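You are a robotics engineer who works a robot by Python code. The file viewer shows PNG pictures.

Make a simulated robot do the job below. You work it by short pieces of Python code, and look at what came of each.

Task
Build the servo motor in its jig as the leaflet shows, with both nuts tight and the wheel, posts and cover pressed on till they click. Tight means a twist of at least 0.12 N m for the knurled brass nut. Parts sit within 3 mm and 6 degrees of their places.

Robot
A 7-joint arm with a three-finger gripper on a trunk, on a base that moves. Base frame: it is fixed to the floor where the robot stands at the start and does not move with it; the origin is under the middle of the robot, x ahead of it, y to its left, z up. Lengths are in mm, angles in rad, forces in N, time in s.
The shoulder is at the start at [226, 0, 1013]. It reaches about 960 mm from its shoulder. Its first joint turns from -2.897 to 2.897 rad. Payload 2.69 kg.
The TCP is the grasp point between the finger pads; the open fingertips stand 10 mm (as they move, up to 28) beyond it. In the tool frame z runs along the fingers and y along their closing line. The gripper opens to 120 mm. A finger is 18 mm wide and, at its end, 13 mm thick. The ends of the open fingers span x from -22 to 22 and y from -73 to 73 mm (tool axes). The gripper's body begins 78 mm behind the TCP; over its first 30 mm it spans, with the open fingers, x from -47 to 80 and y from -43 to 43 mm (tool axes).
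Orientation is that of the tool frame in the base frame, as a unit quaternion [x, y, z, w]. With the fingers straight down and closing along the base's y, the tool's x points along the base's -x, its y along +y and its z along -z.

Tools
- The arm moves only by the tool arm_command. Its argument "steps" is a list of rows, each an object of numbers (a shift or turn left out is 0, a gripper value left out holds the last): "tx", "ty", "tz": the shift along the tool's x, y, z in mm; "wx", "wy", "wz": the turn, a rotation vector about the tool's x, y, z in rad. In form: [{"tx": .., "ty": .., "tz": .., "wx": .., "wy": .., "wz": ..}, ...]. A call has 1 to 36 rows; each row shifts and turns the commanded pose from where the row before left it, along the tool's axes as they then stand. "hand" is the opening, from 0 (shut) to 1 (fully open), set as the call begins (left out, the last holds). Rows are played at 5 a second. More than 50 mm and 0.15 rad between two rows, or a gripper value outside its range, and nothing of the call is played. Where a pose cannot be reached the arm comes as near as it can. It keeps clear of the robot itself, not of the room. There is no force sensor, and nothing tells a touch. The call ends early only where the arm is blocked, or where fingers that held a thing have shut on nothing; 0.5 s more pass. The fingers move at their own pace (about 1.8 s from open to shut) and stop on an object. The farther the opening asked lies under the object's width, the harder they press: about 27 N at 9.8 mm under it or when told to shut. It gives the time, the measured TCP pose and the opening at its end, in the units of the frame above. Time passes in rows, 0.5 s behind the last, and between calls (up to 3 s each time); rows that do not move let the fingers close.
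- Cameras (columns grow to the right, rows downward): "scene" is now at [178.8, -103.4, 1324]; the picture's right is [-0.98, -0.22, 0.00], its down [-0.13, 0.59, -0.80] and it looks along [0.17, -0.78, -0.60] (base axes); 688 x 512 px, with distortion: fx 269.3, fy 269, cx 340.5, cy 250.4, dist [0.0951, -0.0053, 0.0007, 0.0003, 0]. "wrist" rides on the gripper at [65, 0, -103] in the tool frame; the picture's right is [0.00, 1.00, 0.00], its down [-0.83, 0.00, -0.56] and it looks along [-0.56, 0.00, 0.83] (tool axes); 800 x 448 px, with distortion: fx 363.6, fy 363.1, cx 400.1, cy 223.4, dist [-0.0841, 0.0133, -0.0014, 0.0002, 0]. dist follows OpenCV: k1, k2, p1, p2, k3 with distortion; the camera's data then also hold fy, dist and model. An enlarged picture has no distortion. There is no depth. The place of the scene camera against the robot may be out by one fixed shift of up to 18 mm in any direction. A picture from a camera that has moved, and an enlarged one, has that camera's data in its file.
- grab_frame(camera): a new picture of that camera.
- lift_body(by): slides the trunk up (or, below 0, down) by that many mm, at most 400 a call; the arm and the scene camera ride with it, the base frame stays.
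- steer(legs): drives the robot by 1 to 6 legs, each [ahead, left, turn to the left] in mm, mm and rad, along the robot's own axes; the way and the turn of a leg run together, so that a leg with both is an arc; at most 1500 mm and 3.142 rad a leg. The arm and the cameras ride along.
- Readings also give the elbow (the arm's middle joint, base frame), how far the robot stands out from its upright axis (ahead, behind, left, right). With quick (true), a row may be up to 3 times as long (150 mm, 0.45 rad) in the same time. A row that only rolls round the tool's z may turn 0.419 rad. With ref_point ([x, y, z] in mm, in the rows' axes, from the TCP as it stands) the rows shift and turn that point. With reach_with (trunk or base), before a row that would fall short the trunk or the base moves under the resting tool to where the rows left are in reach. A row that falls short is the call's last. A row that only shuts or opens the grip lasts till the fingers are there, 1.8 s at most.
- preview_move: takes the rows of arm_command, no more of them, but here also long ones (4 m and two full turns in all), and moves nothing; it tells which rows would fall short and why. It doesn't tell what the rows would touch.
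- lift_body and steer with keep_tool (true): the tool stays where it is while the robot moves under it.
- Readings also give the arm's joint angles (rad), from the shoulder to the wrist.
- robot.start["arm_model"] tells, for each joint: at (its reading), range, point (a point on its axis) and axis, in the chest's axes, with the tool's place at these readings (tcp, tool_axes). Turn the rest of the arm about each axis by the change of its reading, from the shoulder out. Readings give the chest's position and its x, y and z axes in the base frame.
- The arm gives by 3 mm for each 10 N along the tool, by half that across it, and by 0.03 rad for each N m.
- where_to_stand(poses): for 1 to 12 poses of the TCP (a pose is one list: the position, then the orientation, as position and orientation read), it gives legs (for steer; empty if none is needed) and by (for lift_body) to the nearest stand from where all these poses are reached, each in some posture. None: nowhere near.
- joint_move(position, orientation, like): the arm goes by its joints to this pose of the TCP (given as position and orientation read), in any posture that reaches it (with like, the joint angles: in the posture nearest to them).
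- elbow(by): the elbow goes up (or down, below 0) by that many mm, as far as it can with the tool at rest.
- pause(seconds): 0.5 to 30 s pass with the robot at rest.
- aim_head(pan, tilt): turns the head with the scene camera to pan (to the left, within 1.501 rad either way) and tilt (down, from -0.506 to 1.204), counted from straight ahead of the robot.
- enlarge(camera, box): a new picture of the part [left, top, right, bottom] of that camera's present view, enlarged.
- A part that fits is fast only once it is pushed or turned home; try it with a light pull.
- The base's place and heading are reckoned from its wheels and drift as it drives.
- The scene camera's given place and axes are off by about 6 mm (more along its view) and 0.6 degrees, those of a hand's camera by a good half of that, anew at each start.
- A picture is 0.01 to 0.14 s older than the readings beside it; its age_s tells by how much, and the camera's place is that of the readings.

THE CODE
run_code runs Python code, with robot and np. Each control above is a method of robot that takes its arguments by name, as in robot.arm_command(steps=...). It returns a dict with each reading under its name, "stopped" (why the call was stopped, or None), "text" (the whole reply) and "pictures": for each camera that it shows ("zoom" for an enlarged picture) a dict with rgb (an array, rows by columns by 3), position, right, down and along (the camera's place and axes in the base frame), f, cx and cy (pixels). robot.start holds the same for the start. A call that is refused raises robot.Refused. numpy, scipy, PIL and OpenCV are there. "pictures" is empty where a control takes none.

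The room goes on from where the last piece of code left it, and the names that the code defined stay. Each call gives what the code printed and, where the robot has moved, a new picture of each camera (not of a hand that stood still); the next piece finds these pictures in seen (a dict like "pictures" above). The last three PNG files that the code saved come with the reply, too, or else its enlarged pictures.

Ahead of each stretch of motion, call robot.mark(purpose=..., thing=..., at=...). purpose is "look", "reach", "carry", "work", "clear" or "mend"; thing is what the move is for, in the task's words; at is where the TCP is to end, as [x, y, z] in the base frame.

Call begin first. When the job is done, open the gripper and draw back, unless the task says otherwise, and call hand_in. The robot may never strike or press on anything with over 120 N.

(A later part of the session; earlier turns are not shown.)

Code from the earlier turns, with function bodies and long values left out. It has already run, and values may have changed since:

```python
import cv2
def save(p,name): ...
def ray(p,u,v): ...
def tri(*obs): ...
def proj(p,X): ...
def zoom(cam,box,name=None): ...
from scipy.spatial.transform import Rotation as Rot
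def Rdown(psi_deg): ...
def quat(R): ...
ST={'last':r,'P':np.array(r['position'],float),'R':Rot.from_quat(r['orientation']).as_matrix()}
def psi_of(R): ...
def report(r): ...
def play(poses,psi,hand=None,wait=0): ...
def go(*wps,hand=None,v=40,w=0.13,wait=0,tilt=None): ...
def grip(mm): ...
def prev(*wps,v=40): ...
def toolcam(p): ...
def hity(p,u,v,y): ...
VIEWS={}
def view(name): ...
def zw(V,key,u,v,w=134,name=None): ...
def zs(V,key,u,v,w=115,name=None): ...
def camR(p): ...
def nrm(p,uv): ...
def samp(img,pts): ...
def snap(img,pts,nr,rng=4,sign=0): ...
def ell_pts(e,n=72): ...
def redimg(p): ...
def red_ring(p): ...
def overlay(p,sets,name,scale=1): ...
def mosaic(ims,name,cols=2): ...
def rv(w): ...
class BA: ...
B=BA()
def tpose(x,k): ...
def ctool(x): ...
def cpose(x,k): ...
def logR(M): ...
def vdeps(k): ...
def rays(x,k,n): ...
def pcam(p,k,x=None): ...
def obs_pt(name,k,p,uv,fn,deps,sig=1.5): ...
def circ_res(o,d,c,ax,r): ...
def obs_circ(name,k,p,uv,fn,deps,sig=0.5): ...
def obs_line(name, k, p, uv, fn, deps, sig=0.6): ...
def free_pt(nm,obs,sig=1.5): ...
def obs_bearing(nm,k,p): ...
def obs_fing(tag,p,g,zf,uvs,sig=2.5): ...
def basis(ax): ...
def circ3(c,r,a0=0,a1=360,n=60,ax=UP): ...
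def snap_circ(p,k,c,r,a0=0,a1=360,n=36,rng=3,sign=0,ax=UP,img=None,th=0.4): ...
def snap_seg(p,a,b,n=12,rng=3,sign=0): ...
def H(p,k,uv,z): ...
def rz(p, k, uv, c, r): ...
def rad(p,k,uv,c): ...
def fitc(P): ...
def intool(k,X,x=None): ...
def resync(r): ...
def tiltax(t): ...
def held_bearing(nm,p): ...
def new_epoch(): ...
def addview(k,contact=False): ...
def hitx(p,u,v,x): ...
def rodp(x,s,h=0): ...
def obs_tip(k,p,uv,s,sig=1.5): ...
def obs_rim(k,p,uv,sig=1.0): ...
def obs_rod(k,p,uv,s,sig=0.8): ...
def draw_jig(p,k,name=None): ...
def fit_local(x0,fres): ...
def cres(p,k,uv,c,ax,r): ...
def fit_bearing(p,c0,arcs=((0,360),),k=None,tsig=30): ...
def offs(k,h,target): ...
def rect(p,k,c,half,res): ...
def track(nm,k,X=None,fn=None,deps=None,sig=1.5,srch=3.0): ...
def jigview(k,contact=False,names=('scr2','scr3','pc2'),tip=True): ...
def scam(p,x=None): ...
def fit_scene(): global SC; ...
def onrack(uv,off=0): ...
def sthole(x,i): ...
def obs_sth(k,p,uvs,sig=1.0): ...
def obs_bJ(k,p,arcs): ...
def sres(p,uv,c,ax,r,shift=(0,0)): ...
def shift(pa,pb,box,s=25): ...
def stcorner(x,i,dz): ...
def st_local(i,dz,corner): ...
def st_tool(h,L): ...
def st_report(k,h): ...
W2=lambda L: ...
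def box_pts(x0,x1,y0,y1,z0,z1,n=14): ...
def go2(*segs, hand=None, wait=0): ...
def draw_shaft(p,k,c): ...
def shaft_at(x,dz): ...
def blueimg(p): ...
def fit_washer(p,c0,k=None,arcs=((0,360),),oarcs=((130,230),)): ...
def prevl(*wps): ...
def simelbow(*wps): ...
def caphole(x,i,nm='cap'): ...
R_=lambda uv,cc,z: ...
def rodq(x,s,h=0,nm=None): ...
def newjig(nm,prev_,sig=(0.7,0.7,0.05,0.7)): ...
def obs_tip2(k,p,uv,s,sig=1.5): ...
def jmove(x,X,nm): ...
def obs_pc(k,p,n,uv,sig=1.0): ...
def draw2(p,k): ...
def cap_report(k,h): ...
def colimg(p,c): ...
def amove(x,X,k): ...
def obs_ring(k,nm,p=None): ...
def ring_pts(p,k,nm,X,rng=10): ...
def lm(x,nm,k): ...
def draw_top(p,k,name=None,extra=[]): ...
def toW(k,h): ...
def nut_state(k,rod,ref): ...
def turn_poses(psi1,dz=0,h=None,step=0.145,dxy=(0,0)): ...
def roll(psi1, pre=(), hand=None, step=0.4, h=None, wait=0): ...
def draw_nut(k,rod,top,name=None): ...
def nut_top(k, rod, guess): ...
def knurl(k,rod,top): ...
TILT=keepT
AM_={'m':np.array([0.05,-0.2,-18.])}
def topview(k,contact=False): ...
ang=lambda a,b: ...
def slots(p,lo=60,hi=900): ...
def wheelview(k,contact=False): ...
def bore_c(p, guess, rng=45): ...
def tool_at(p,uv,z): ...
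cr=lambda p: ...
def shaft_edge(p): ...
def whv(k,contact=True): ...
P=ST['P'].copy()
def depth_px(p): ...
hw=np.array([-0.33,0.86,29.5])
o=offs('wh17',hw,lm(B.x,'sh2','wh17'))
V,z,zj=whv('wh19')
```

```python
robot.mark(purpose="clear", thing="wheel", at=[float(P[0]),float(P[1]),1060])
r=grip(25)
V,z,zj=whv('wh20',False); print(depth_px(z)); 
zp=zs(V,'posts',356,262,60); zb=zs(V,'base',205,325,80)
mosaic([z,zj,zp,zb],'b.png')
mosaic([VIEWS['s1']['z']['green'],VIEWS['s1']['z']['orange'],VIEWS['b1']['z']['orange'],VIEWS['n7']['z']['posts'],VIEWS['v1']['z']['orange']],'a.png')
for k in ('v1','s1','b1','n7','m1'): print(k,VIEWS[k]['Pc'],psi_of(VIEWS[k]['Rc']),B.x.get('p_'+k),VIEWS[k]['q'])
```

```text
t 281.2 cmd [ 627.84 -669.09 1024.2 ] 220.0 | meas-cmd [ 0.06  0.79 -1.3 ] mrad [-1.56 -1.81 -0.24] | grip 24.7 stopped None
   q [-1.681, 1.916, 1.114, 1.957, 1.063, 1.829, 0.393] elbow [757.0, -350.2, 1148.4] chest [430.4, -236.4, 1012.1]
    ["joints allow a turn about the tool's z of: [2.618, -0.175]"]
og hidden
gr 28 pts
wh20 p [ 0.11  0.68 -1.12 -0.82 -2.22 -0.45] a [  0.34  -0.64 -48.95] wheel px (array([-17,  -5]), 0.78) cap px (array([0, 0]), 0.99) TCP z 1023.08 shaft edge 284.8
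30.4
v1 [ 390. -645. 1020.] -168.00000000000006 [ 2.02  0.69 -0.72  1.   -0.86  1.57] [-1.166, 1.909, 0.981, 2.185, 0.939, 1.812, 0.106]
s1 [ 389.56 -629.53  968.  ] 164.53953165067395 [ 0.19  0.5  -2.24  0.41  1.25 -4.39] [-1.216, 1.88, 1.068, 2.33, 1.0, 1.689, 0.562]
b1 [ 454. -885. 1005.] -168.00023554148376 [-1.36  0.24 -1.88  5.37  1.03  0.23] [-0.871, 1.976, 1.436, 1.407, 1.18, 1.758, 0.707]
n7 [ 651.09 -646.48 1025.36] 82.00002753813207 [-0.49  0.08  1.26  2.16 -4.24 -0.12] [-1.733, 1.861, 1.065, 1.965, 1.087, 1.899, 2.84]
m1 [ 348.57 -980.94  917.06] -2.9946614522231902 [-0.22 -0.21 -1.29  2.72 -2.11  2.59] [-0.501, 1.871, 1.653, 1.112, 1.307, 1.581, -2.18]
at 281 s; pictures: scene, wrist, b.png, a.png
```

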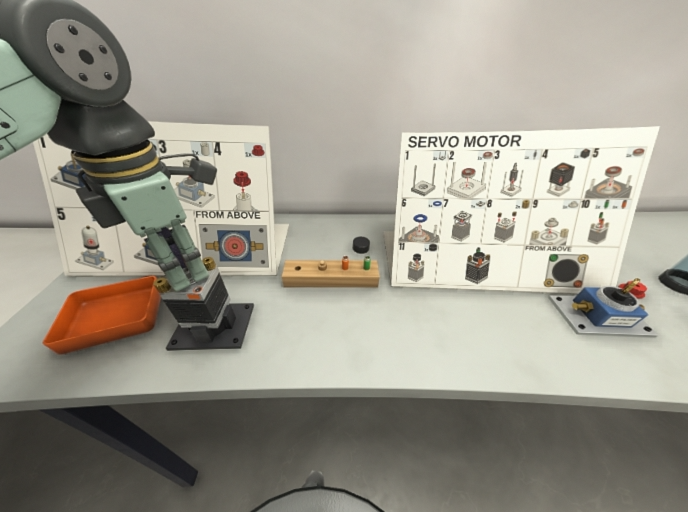

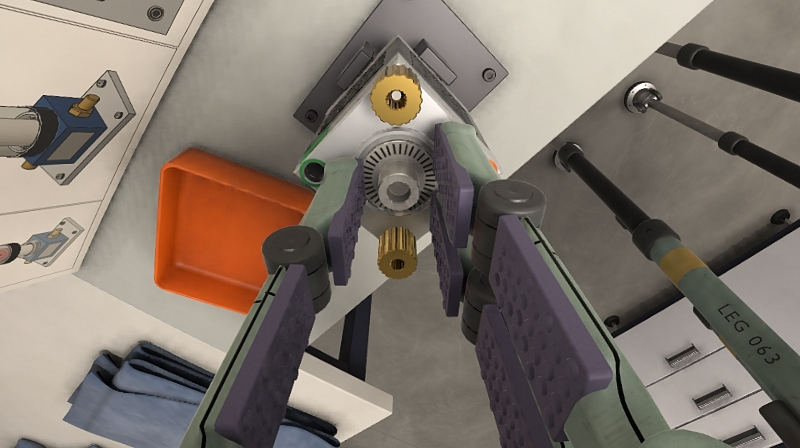

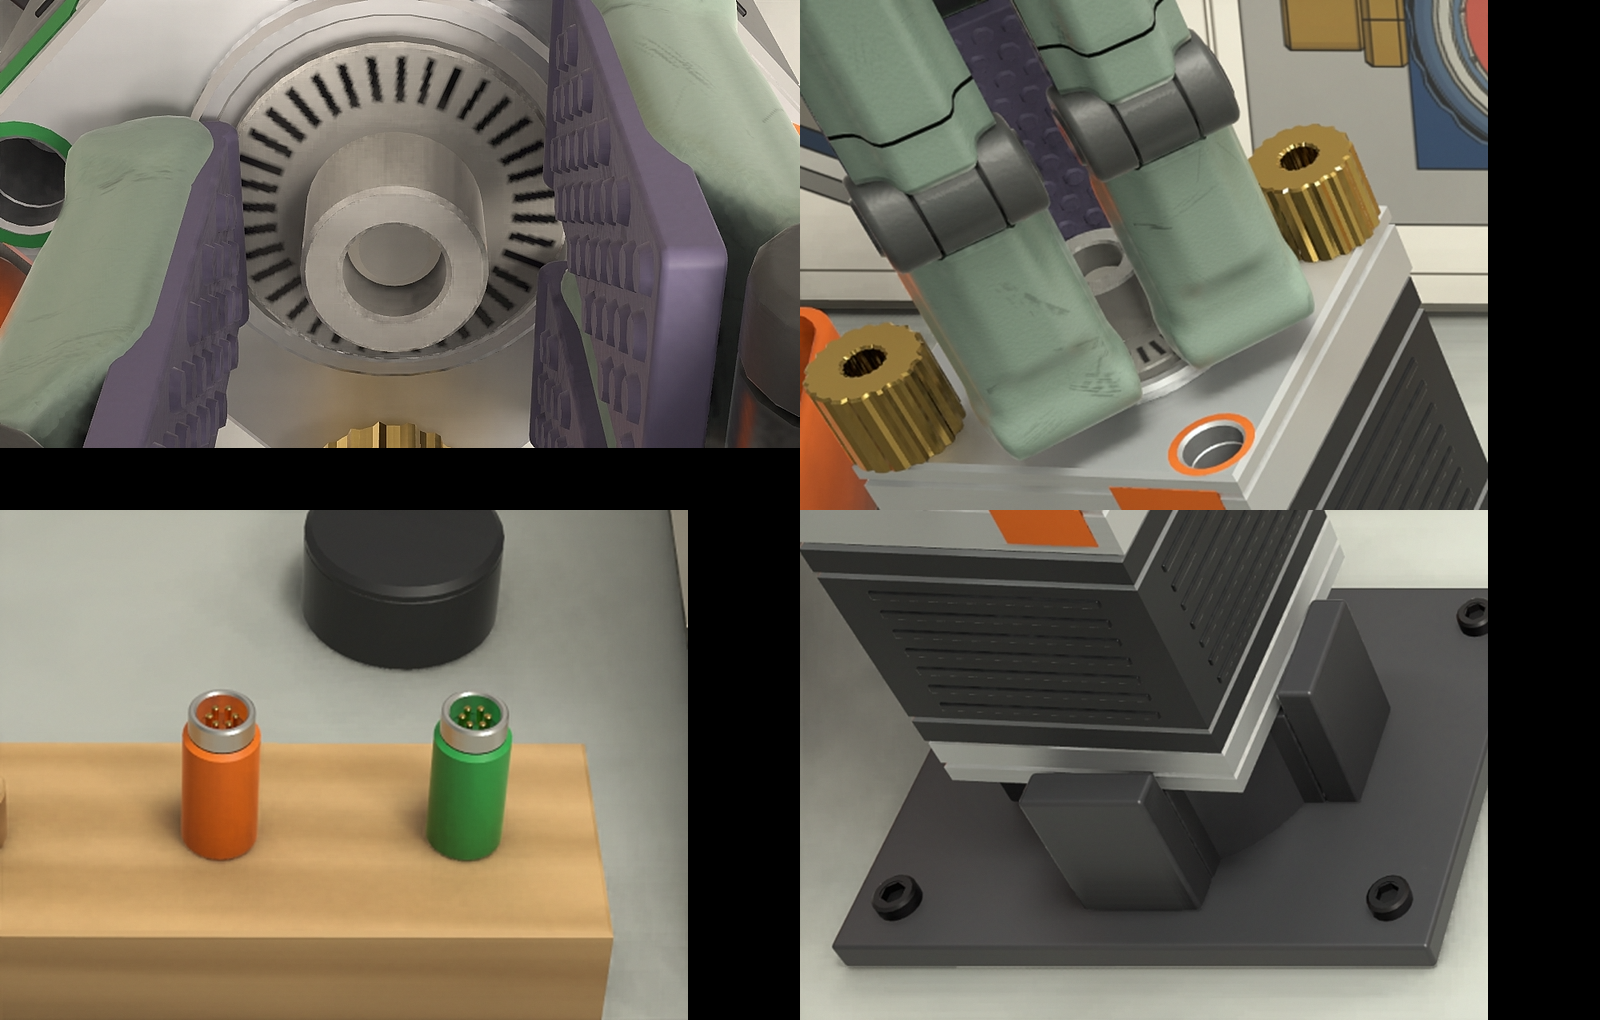

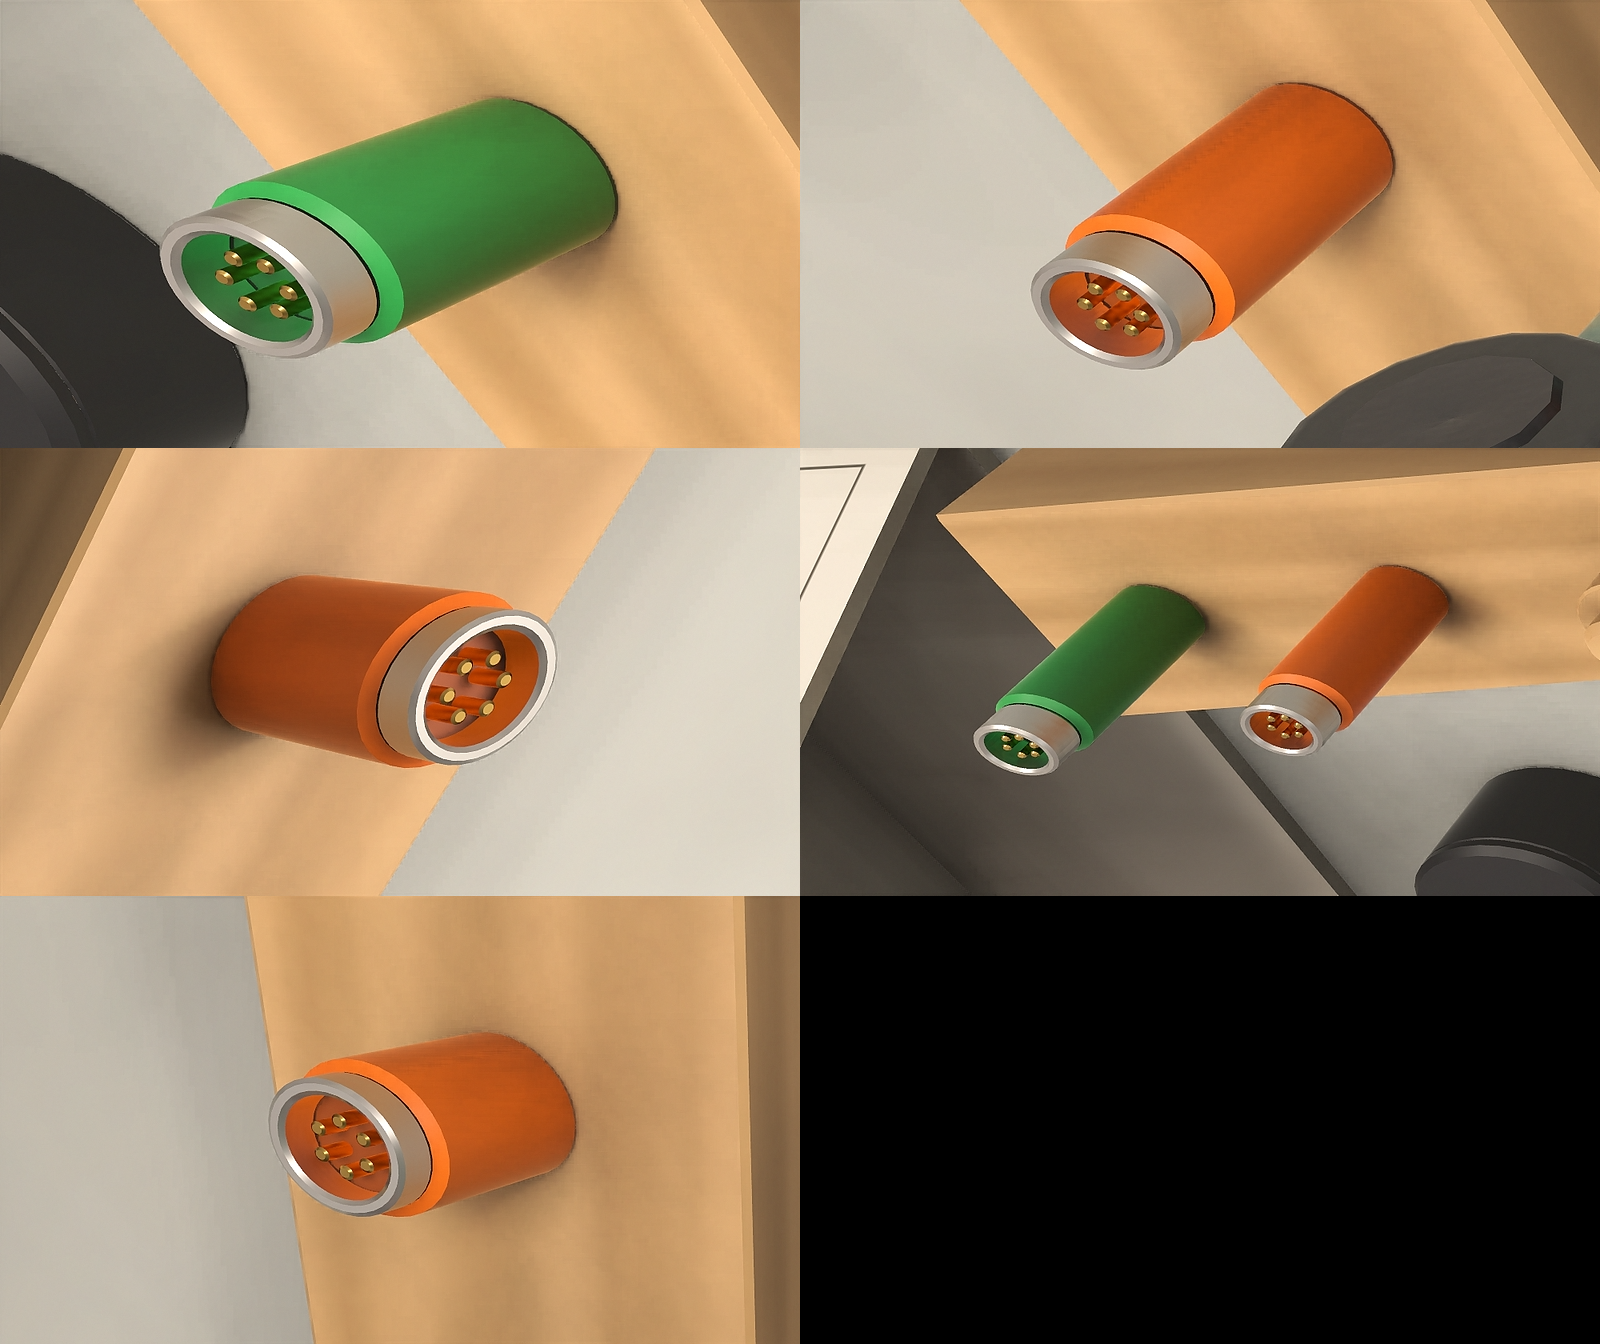

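```python
Zs=lambda k,n: VIEWS[k]['z'][n]
GP,e=tri((pcam(Zs('s1','green'),'s1'),247,287),(pcam(Zs('n7','posts'),'n7'),217,301)); print(GP,e)
OP,e=tri((pcam(Zs('s1','orange'),'s1'),305,313),(pcam(Zs('n7','posts'),'n7'),480,282),(pcam(Zs('b1','orange'),'b1'),483,240),(pcam(Zs('v1','orange'),'v1'),337,251)); print(OP,e)
p=Zs('s1','green'); print('r',rad(p,'s1',(400,128),GP),rad(p,'s1',(500,281),GP),'foot',rz(p,'s1',(590,145),GP,7),'body top',rz(p,'s1',(360,224),GP,7))
pg=[(233,258),(265,266),(289,292),(281,310),(247,303),(224,277)]
Pp=np.array([H(p,'s1',uv,925.5) for uv in pg]); d=Pp-Pp.mean(0); print(Pp.mean(0),np.degrees(np.arctan2(d[:,1],d[:,0]))%60)
po=[(494,210),(505,232),(487,261),(458,269),(448,247),(466,218)]; p=Zs('b1','orange')
Pp=np.array([H(p,'b1',uv,925.5) for uv in po]); d=Pp-Pp.mean(0); print(Pp.mean(0),np.degrees(np.arctan2(d[:,1],d[:,0]))%60)
z1=zoom('scene',[535,248,595,293]); z2=zoom('scene',[578,196,632,236]); mosaic([z1,z2],'a.png')
```

```text
[ 339.07 -771.33  927.18] [0.6931641547352055, 0.6931641547355495]
[ 383.82 -773.92  926.81] [0.412514798712134, 1.0225764676858893, 0.5243088528789781, 0.3963634037778717]
r -6.88 6.81 foot [898.22, 883.22] body top [922.56, 910.0]
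[ 339.18 -773.47  925.5 ] [58.93 58.46 58.45  2.2  56.92 58.76]
[ 384.16 -774.12  925.5 ] [58.33 56.67 56.95 56.83 56.38 56.11]
at 281 s; pictures: a.png
```

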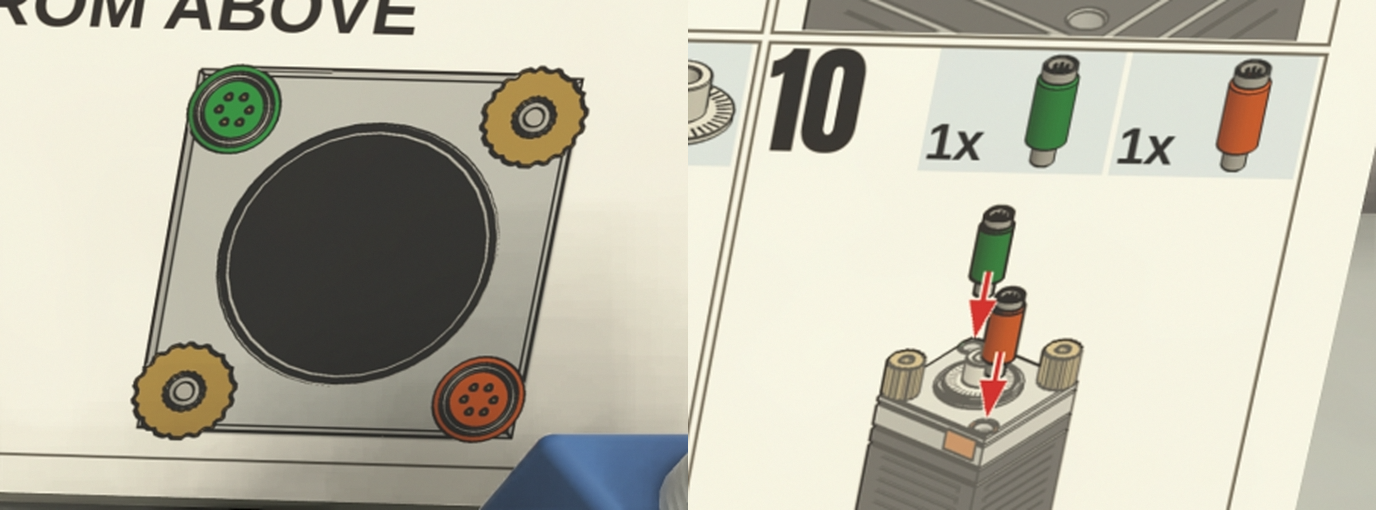

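```python
tgt=GP-Rdown(118)@np.array([0,0.7,0])+np.array([0.5,0,0]); print(tgt)
robot.mark(purpose="reach", thing="green post", at=[float(tgt[0]),float(tgt[1]),933])
P=ST['P']
wps=[[P[0],P[1],1044,220],[P[0]-12,P[1]-4,1060,214],[540,-700,1052,188],[370,-761,1000,132],[tgt[0]+1,tgt[1],978,119],[tgt[0],tgt[1],962,118]]
prev(*wps)
r=go2((wps[:1],12),(wps[1:],40,0.14))
def rackview(k,name='post',contact=False):
    V=view(k); addview(k,contact); B.solve(['p_'+k]); z=zw(V,name,400,178,200); print(k,B.x['p_'+k]); return V,z
V,z=rackview('gp1')
q=pcam(z,'gp1'); overlay(z,[proj(q,circ3(GP,5.3)),proj(q,circ3(GP-[0,0,29],6.9))],'a.png',2)
u,v=proj(pcam(V['w'],'gp1'),OP-[0,0,12]); z2=zw(V,'orange',u,v,160)
u,v=proj(pcam(V['w'],'gp1'),[339,-874,875]); z3=zw(V,'cover',u,v,180); mosaic([z2,z3],'b.png')
```

```text
[ 338.95 -771.66  927.18]
16 every row is in reach
t 285.2 cmd [ 338.95 -771.66  962.  ] 118.0 | meas-cmd [-0.25 -0.94 -0.8 ] mrad [-0.71 -1.97  2.64] | grip 24.7 stopped None
   q [-0.855, 1.848, 1.285, 1.885, 1.215, 1.742, 1.496] elbow [649.7, -598.7, 1119.9] chest [430.3, -237.1, 1013.9]
    ["joints allow a turn about the tool's z of: [1.571, -4.538]"]
gp1 [-0.51 -0.66 -1.01 -0.1  -1.9   1.69]
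at 285 s; pictures: scene, wrist, a.png, b.png
```

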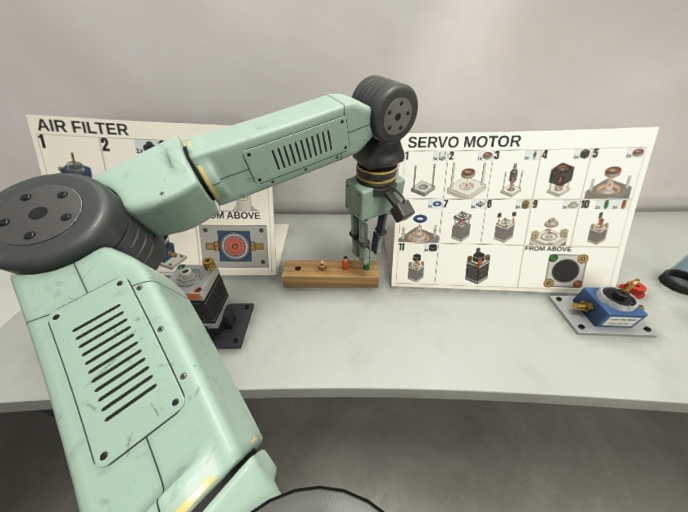

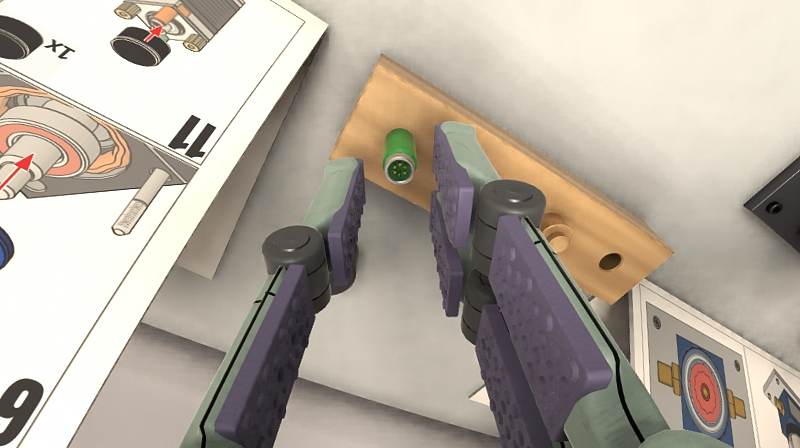

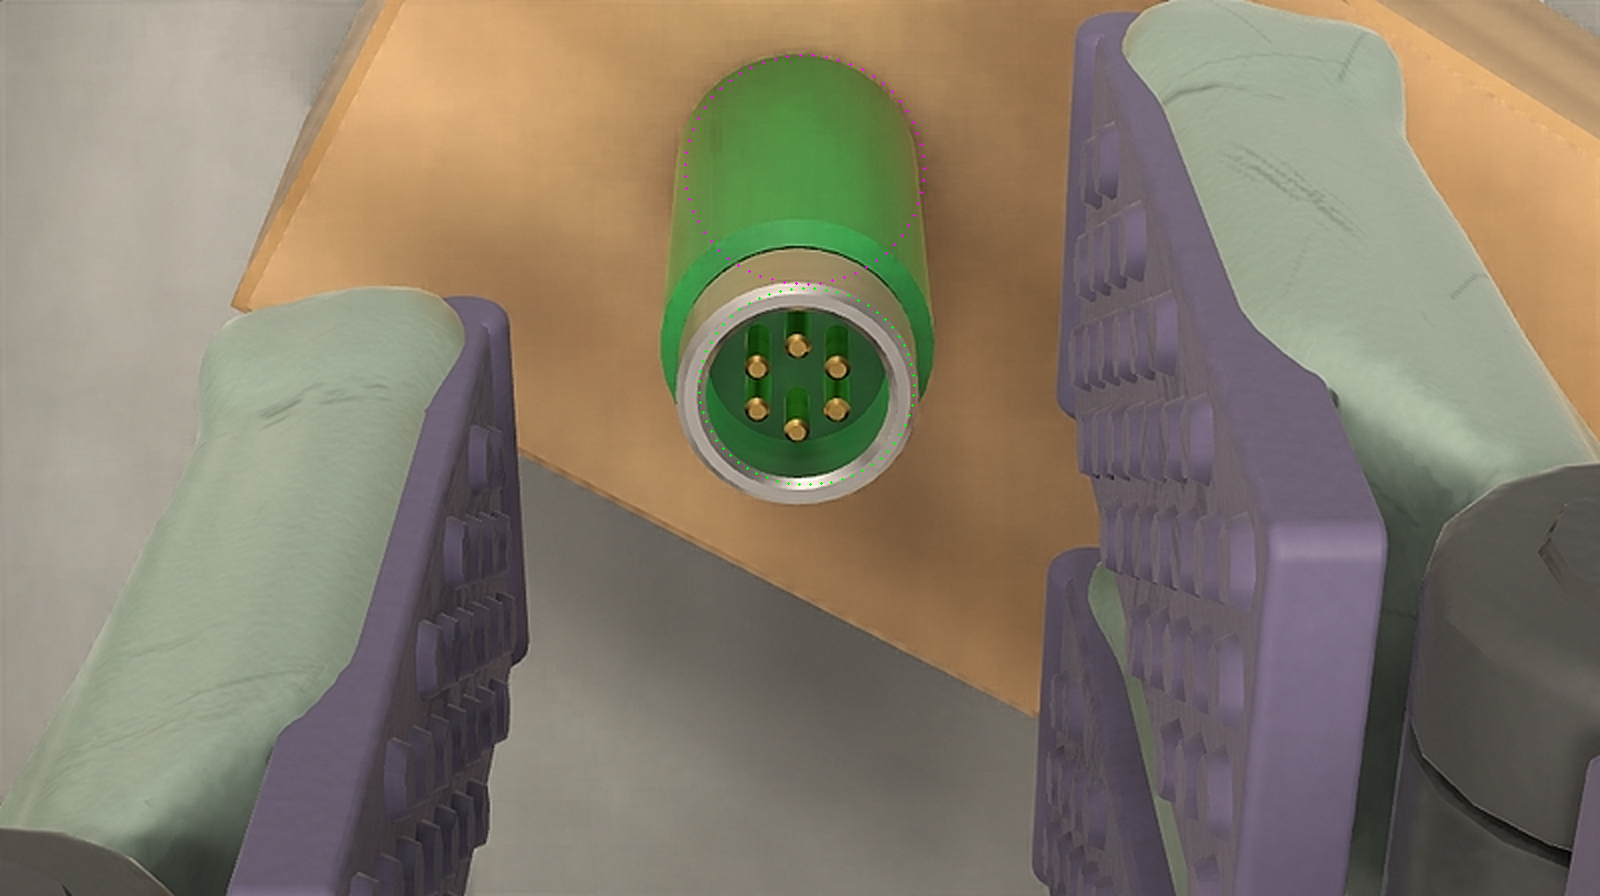

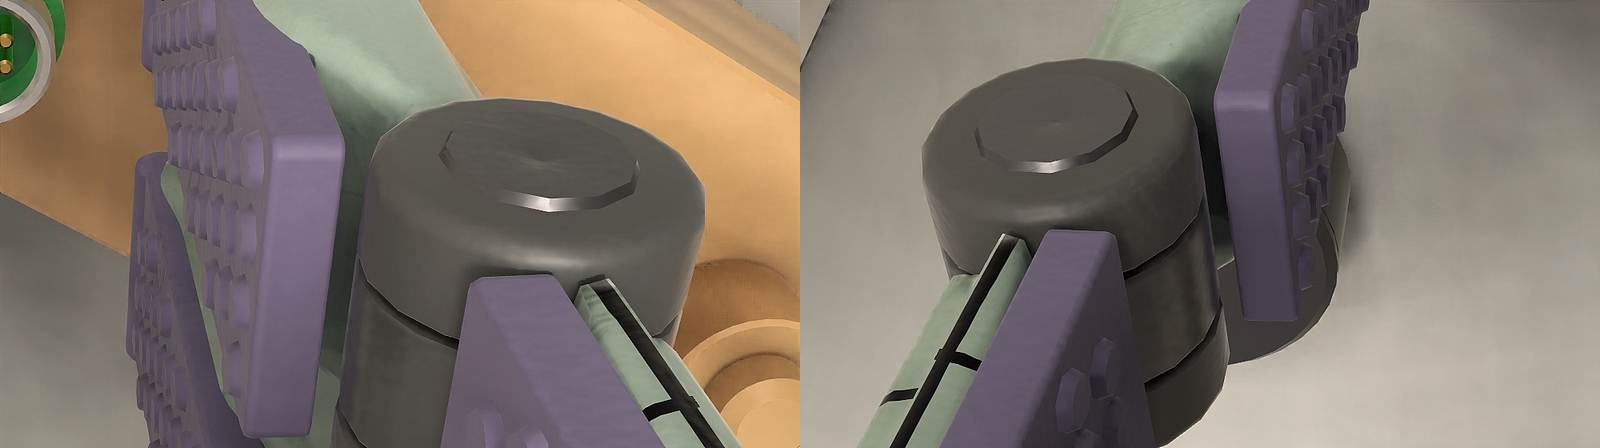

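```python
free_pt('gpt',[('s1',Zs('s1','green'),(247,287)),('gp1',z,(398.3,196.7))]); obs_pt('gpt@n7','n7',Zs('n7','posts'),(217,301),lambda x:x['gpt'],['gpt'],6)
B.solve(['gpt','p_gp1']); B.show('gpt','p_gp1'); GP=B.x['gpt'].copy()
print(intool('gp1',GP),offs('gp1',[-0.3,0.8,6],GP))
print('collar',rad(z,'gp1',(338.5,197),GP),rad(z,'gp1',(458.5,197),GP),'body',rad(z,'gp1',(330.5,170),GP),rad(z,'gp1',(467,170),GP),rad(z,'gp1',(339.5,85),GP),rad(z,'gp1',(459,85),GP),'foot',rz(z,'gp1',(400,27),GP,6.85),'btop',rz(z,'gp1',(400,110),GP,6.85))
o=offs('gp1',[-0.3,0.8,6],GP); P=ST['P']+o*np.array([0.7,0.7,1])
r=go([*P,118],v=10)
V,z=rackview('gp2'); q=pcam(z,'gp2'); overlay(z,[proj(q,circ3(GP,5.3)),proj(q,circ3(GP-[0,0,29],6.9))],'a.png',2);
```

```text
gpt [ 338.99 -771.88  927.59] +- [0.1  0.5  0.44]
p_gp1 [-0.3  -0.82 -0.9  -0.19 -2.02  1.71] +- [0.21 0.33 0.41 1.25 1.25 1.27]
[ 0.39  0.63 33.51] [ -0.5    0.49 -27.51]
collar -5.89 5.9 body -6.9 6.98 -6.75 7.03 foot [897.45, 857.37] btop [922.09, 888.18]
t 286.3 cmd [ 338.6  -771.31  934.49] 118.0 | meas-cmd [-0.2  -0.39 -1.09] mrad [-2.42 -0.94  2.64] | grip 24.7 stopped None
   q [-0.862, 1.815, 1.326, 1.925, 1.255, 1.705, 1.482] elbow [652.6, -602.9, 1111.3] chest [430.4, -237.2, 1013.9]
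    ["joints allow a turn about the tool's z of: [1.571, -4.538]"]
gp2 [-0.46 -0.51 -1.42 -1.37 -1.17  2.82]
at 286 s; pictures: scene, wrist, a.png
```

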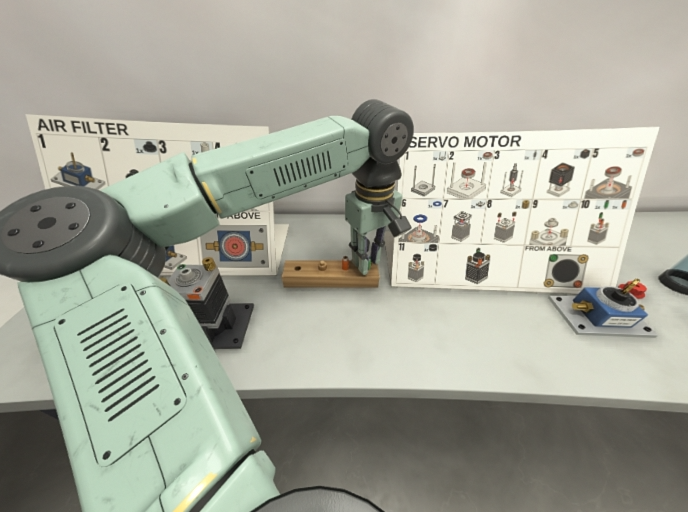

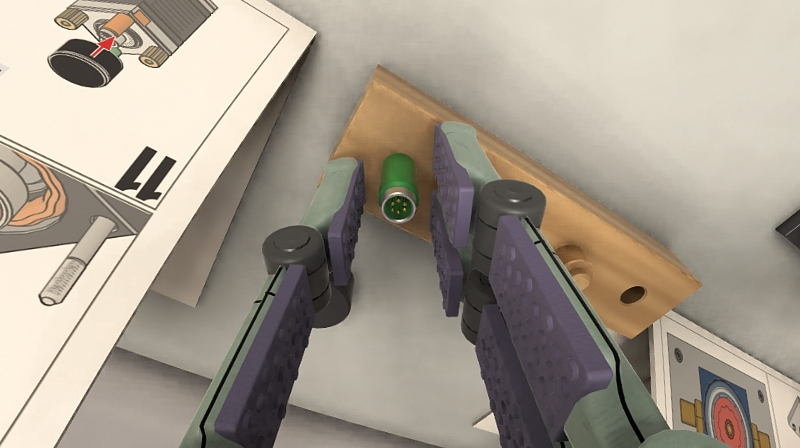

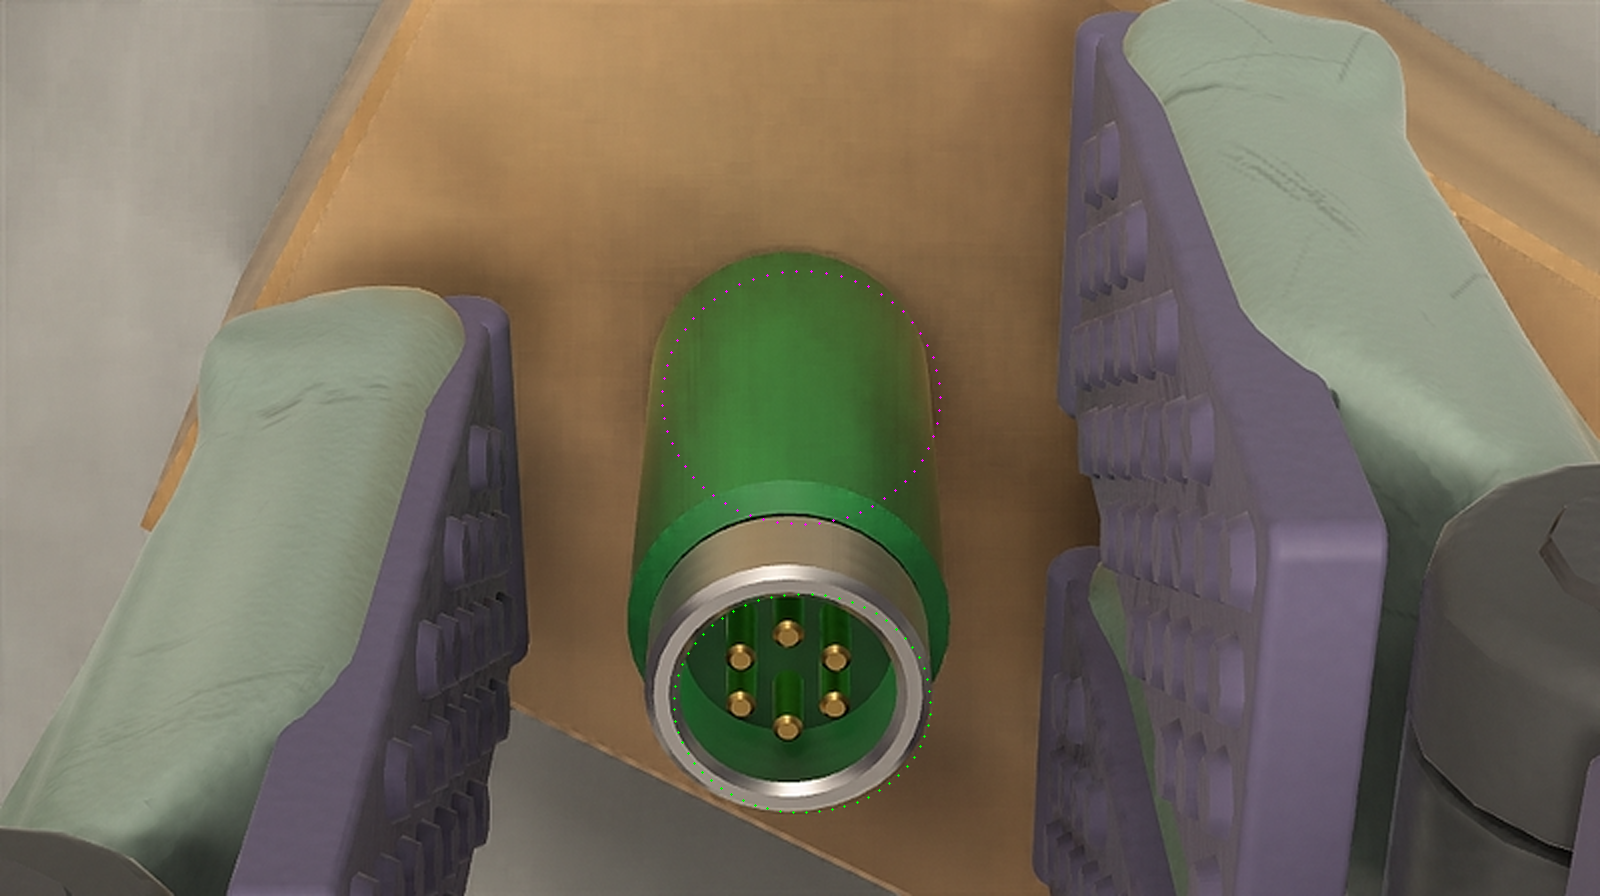

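```python
free_pt('gpt',[('gp2',z,(394,344))]); B.solve(['gpt','p_gp1','p_gp2']); B.show('gpt','p_gp2'); GP=B.x['gpt'].copy()
print(intool('gp2',GP)); print('collar',rad(z,'gp2',(322.3,344),GP),rad(z,'gp2',(465.7,344),GP),'body',rad(z,'gp2',(314,308),GP),rad(z,'gp2',(474.5,308),GP),'foot',rz(z,'gp2',(395,126),GP,6.9),'btop',rz(z,'gp2',(395,240),GP,6.9))
r=grip(5)
V,z=rackview('gp3'); save(cv2.resize(z['rgb'],None,fx=2,fy=2,interpolation=cv2.INTER_CUBIC),'a.png')
print(shift(Zs('gp2','post'),z,(350,280,440,405)),shift(Zs('gp2','post'),z,(350,110,440,160)))
```

```text
gpt [ 338.95 -771.87  927.55] +- [0.1  0.43 0.39]
p_gp2 [ 0.22 -0.74 -1.1  -1.49 -1.4   2.9 ] +- [0.21 0.29 0.39 1.26 1.26 1.27]
[0.11 0.22 5.85]
collar -5.94 5.87 body -6.9 6.85 foot [897.99, 864.92] btop [922.16, 895.18]
t 287.5 cmd [ 338.6  -771.31  934.49] 118.0 | meas-cmd [-0.1  -0.39 -1.49] mrad [-2.42 -0.94  2.64] | grip 13.2 stopped None
   q [-0.862, 1.815, 1.326, 1.925, 1.257, 1.705, 1.482] elbow [651.2, -600.3, 1104.9] chest [430.4, -237.2, 1013.9]
    ["joints allow a turn about the tool's z of: [1.571, -4.538]"]
gp3 [-0.4  -0.53 -1.66 -1.33 -1.15  2.84]
(array([4, 3]), 0.97) (array([3, 2]), 0.97)
at 288 s; pictures: scene, wrist, a.png
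```

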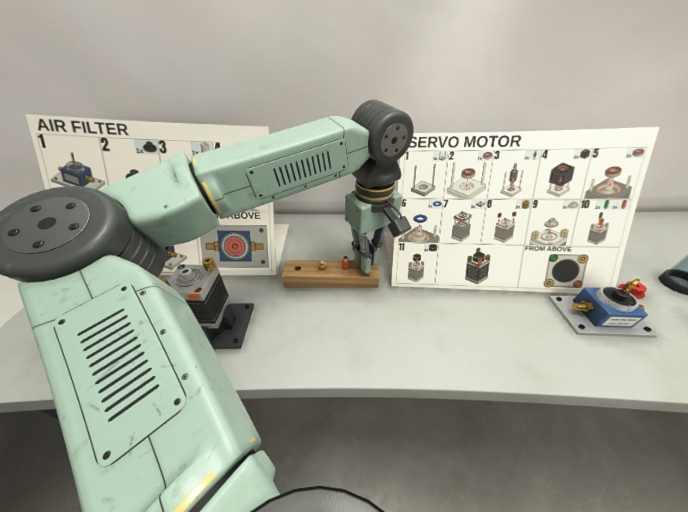

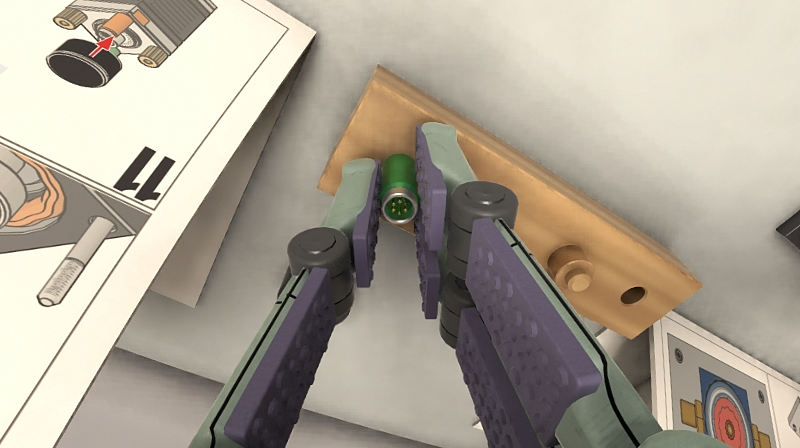

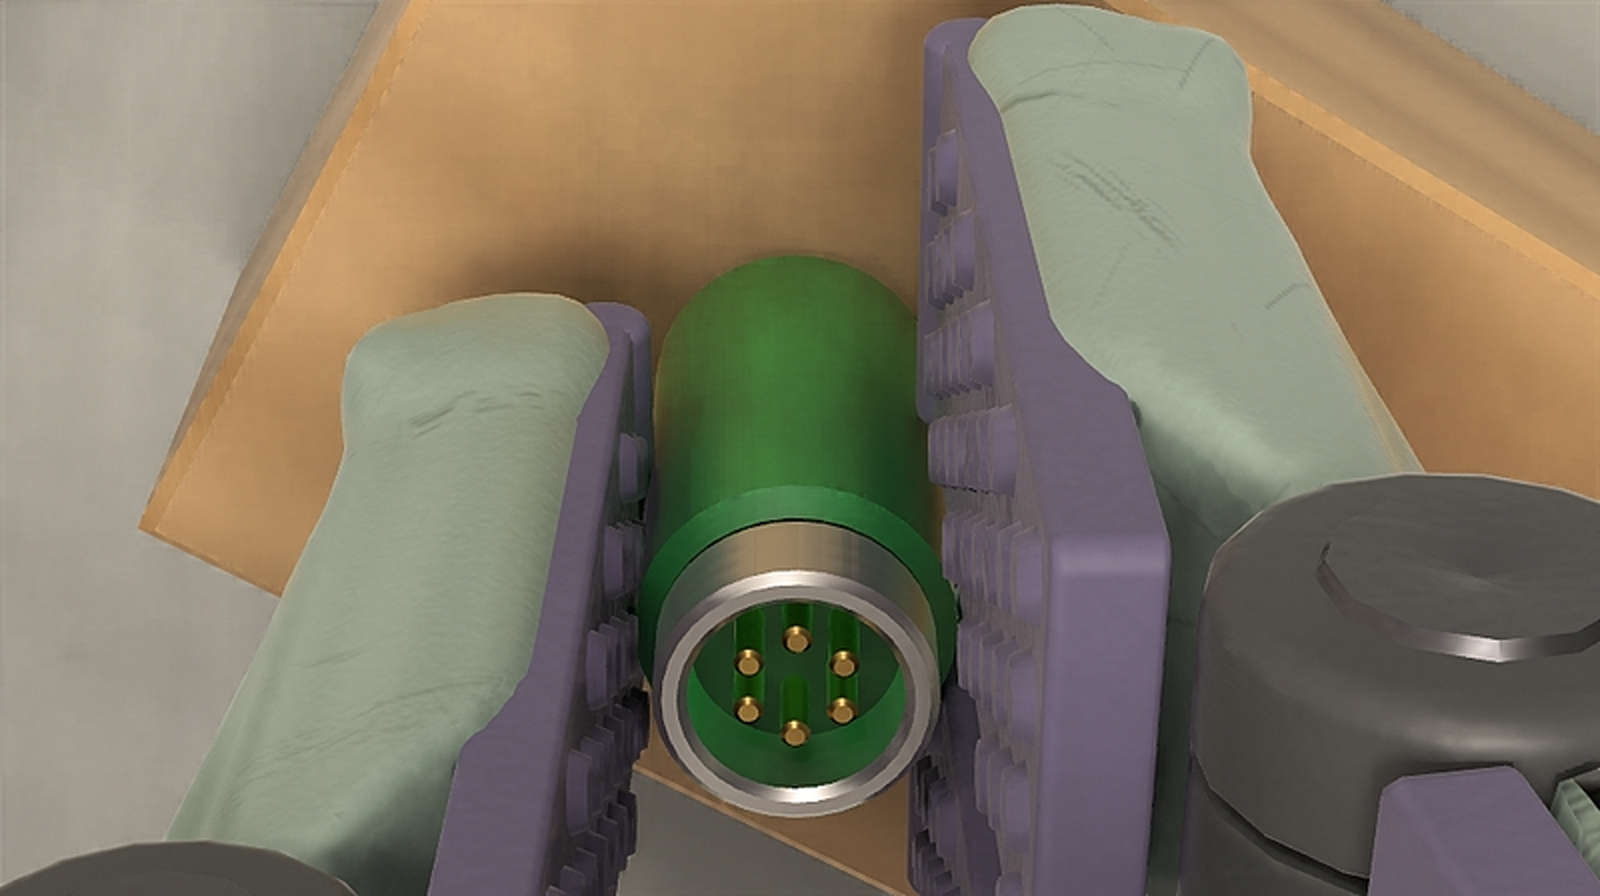

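```python
AM_['m']=[0.22,-0.53,-48.5]
hp=np.array([-0.1,0.55,45.]); G=lm(B.x,'gr','wh17')
tgt=G-(Rot.from_rotvec(TILT).as_matrix()@Rdown(115))@hp+np.array([0.3,0.0,1.0])+[0,0,8]; print(tgt)
robot.mark(purpose="carry", thing="green post", at=[float(tgt[0]),float(tgt[1]),1028])
P=ST['P'].copy()
r=go2(([[P[0],P[1],P[2]+18,118]],6),([[P[0]+3,P[1]+1,995,118],[420,-748,1050,117],[570,-712,1078,116],[tgt[0]-8,tgt[1]-2,1074,115],[tgt[0],tgt[1],1060,115]],40),([[*tgt,115]],8))
V=topview('gp4'); print(B.x['p_gp4'],B.x['a_gp4']); z=zw(V,'post',400,178,200); print(shift(Zs('gp3','post'),z,(350,280,440,405)))
save(z,'a.png'); zs(V,'jig',190,265,70,'b.png');
```

```text
[ 647.8  -693.45 1046.12]
t 291.5 cmd [ 647.8  -693.45 1046.12] 115.0 | meas-cmd [ 0.1   0.45 -0.72] mrad [1.47 1.45 2.84] | grip 13.2 stopped None
   q [-1.606, 1.915, 1.112, 1.813, 1.1, 1.899, 2.279] elbow [758.7, -377.3, 1150.7] chest [430.2, -238.4, 1013.9]
    ["joints allow a turn about the tool's z of: [0.698, -0.175]"]
og out of view
gr 25 pts
[ 0.18  0.16 -1.16  2.34  0.47  2.51] [  0.14  -0.61 -49.94]
(array([0, 0]), 0.91)
at 291 s; pictures: scene, wrist, a.png, b.png
```

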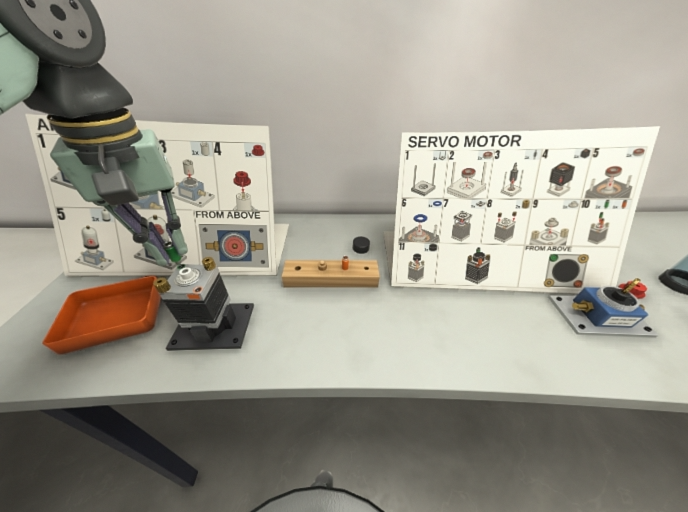

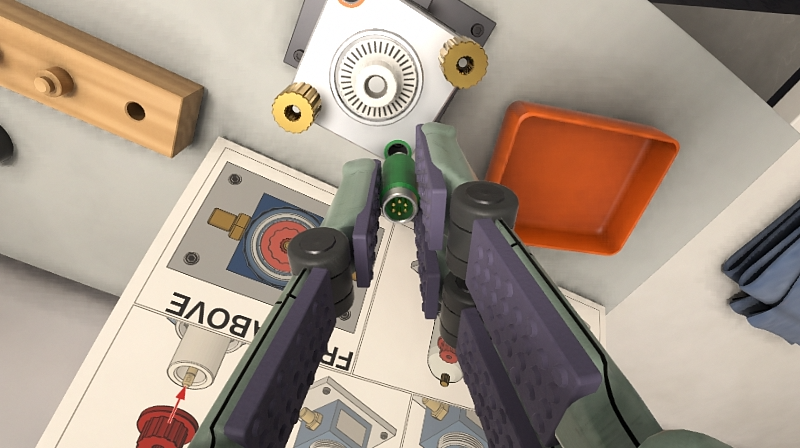

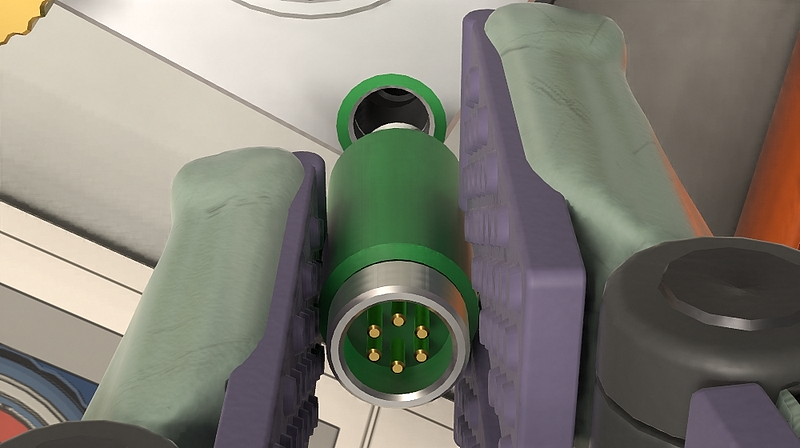

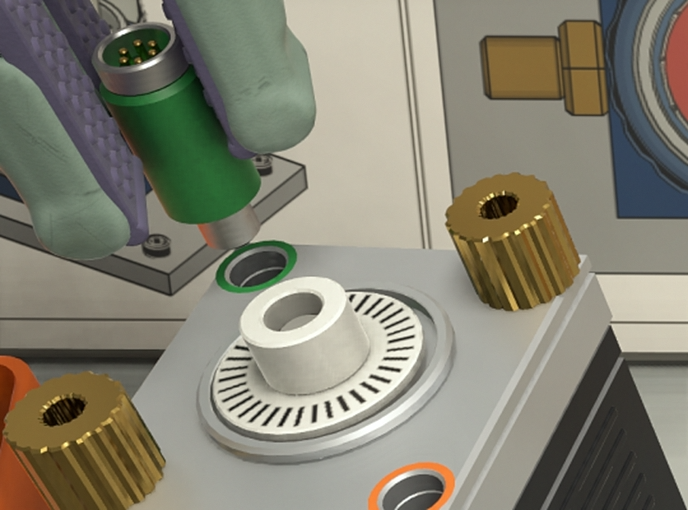

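```python
zt=zw(V,'pin',398,156,134)
top=tool_at(z,(398.3,347),5.7); print('top',top)
def tool_on_x(p,uv,x):
    o,d=ray(pcam(p,None),*uv); return o+d*(x-o[0])/d[0]
print('foot',tool_on_x(z,(398,128),6.8),'pin',tool_on_x(z,(397.5,122.5),3.8))
G=lm(B.x,'gr','gp4'); print('hole in tool',intool('gp4',G))
zj=V['z']['s_jig']; q=scam(zj); du=np.array([256.7,266.3])-proj(q,G); print(du)
T=lambda c,r: toW('gp4',circ3(c,r))
a=overlay(zj,[proj(q,T([-0.1,0.55,5.9],5.9))+du,proj(q,T([-0.1,0.5,35.3],6.9))+du,proj(q,T([-0.1,0.5,44],3.9))+du,proj(q,circ3(G,6.04))+du],None,3)[:950,150:1000]
qq=pcam(zt,'gp4'); b=overlay(zt,[proj(qq,T([-0.1,0.5,35.3],6.9)),proj(qq,T([-0.1,0.5,44],3.9)),proj(qq,circ3(G,6.04))],None,2)[:,400:1200]
mosaic([a,b],'a.png')
```

```text
top [-0.04  0.53  5.7 ]
foot [ 6.8  0.6 35.5] pin [ 3.8   0.57 44.14]
hole in tool [-0.25 -0.09 52.84]
[-7.72 -1.33]
at 291 s; pictures: a.png
```

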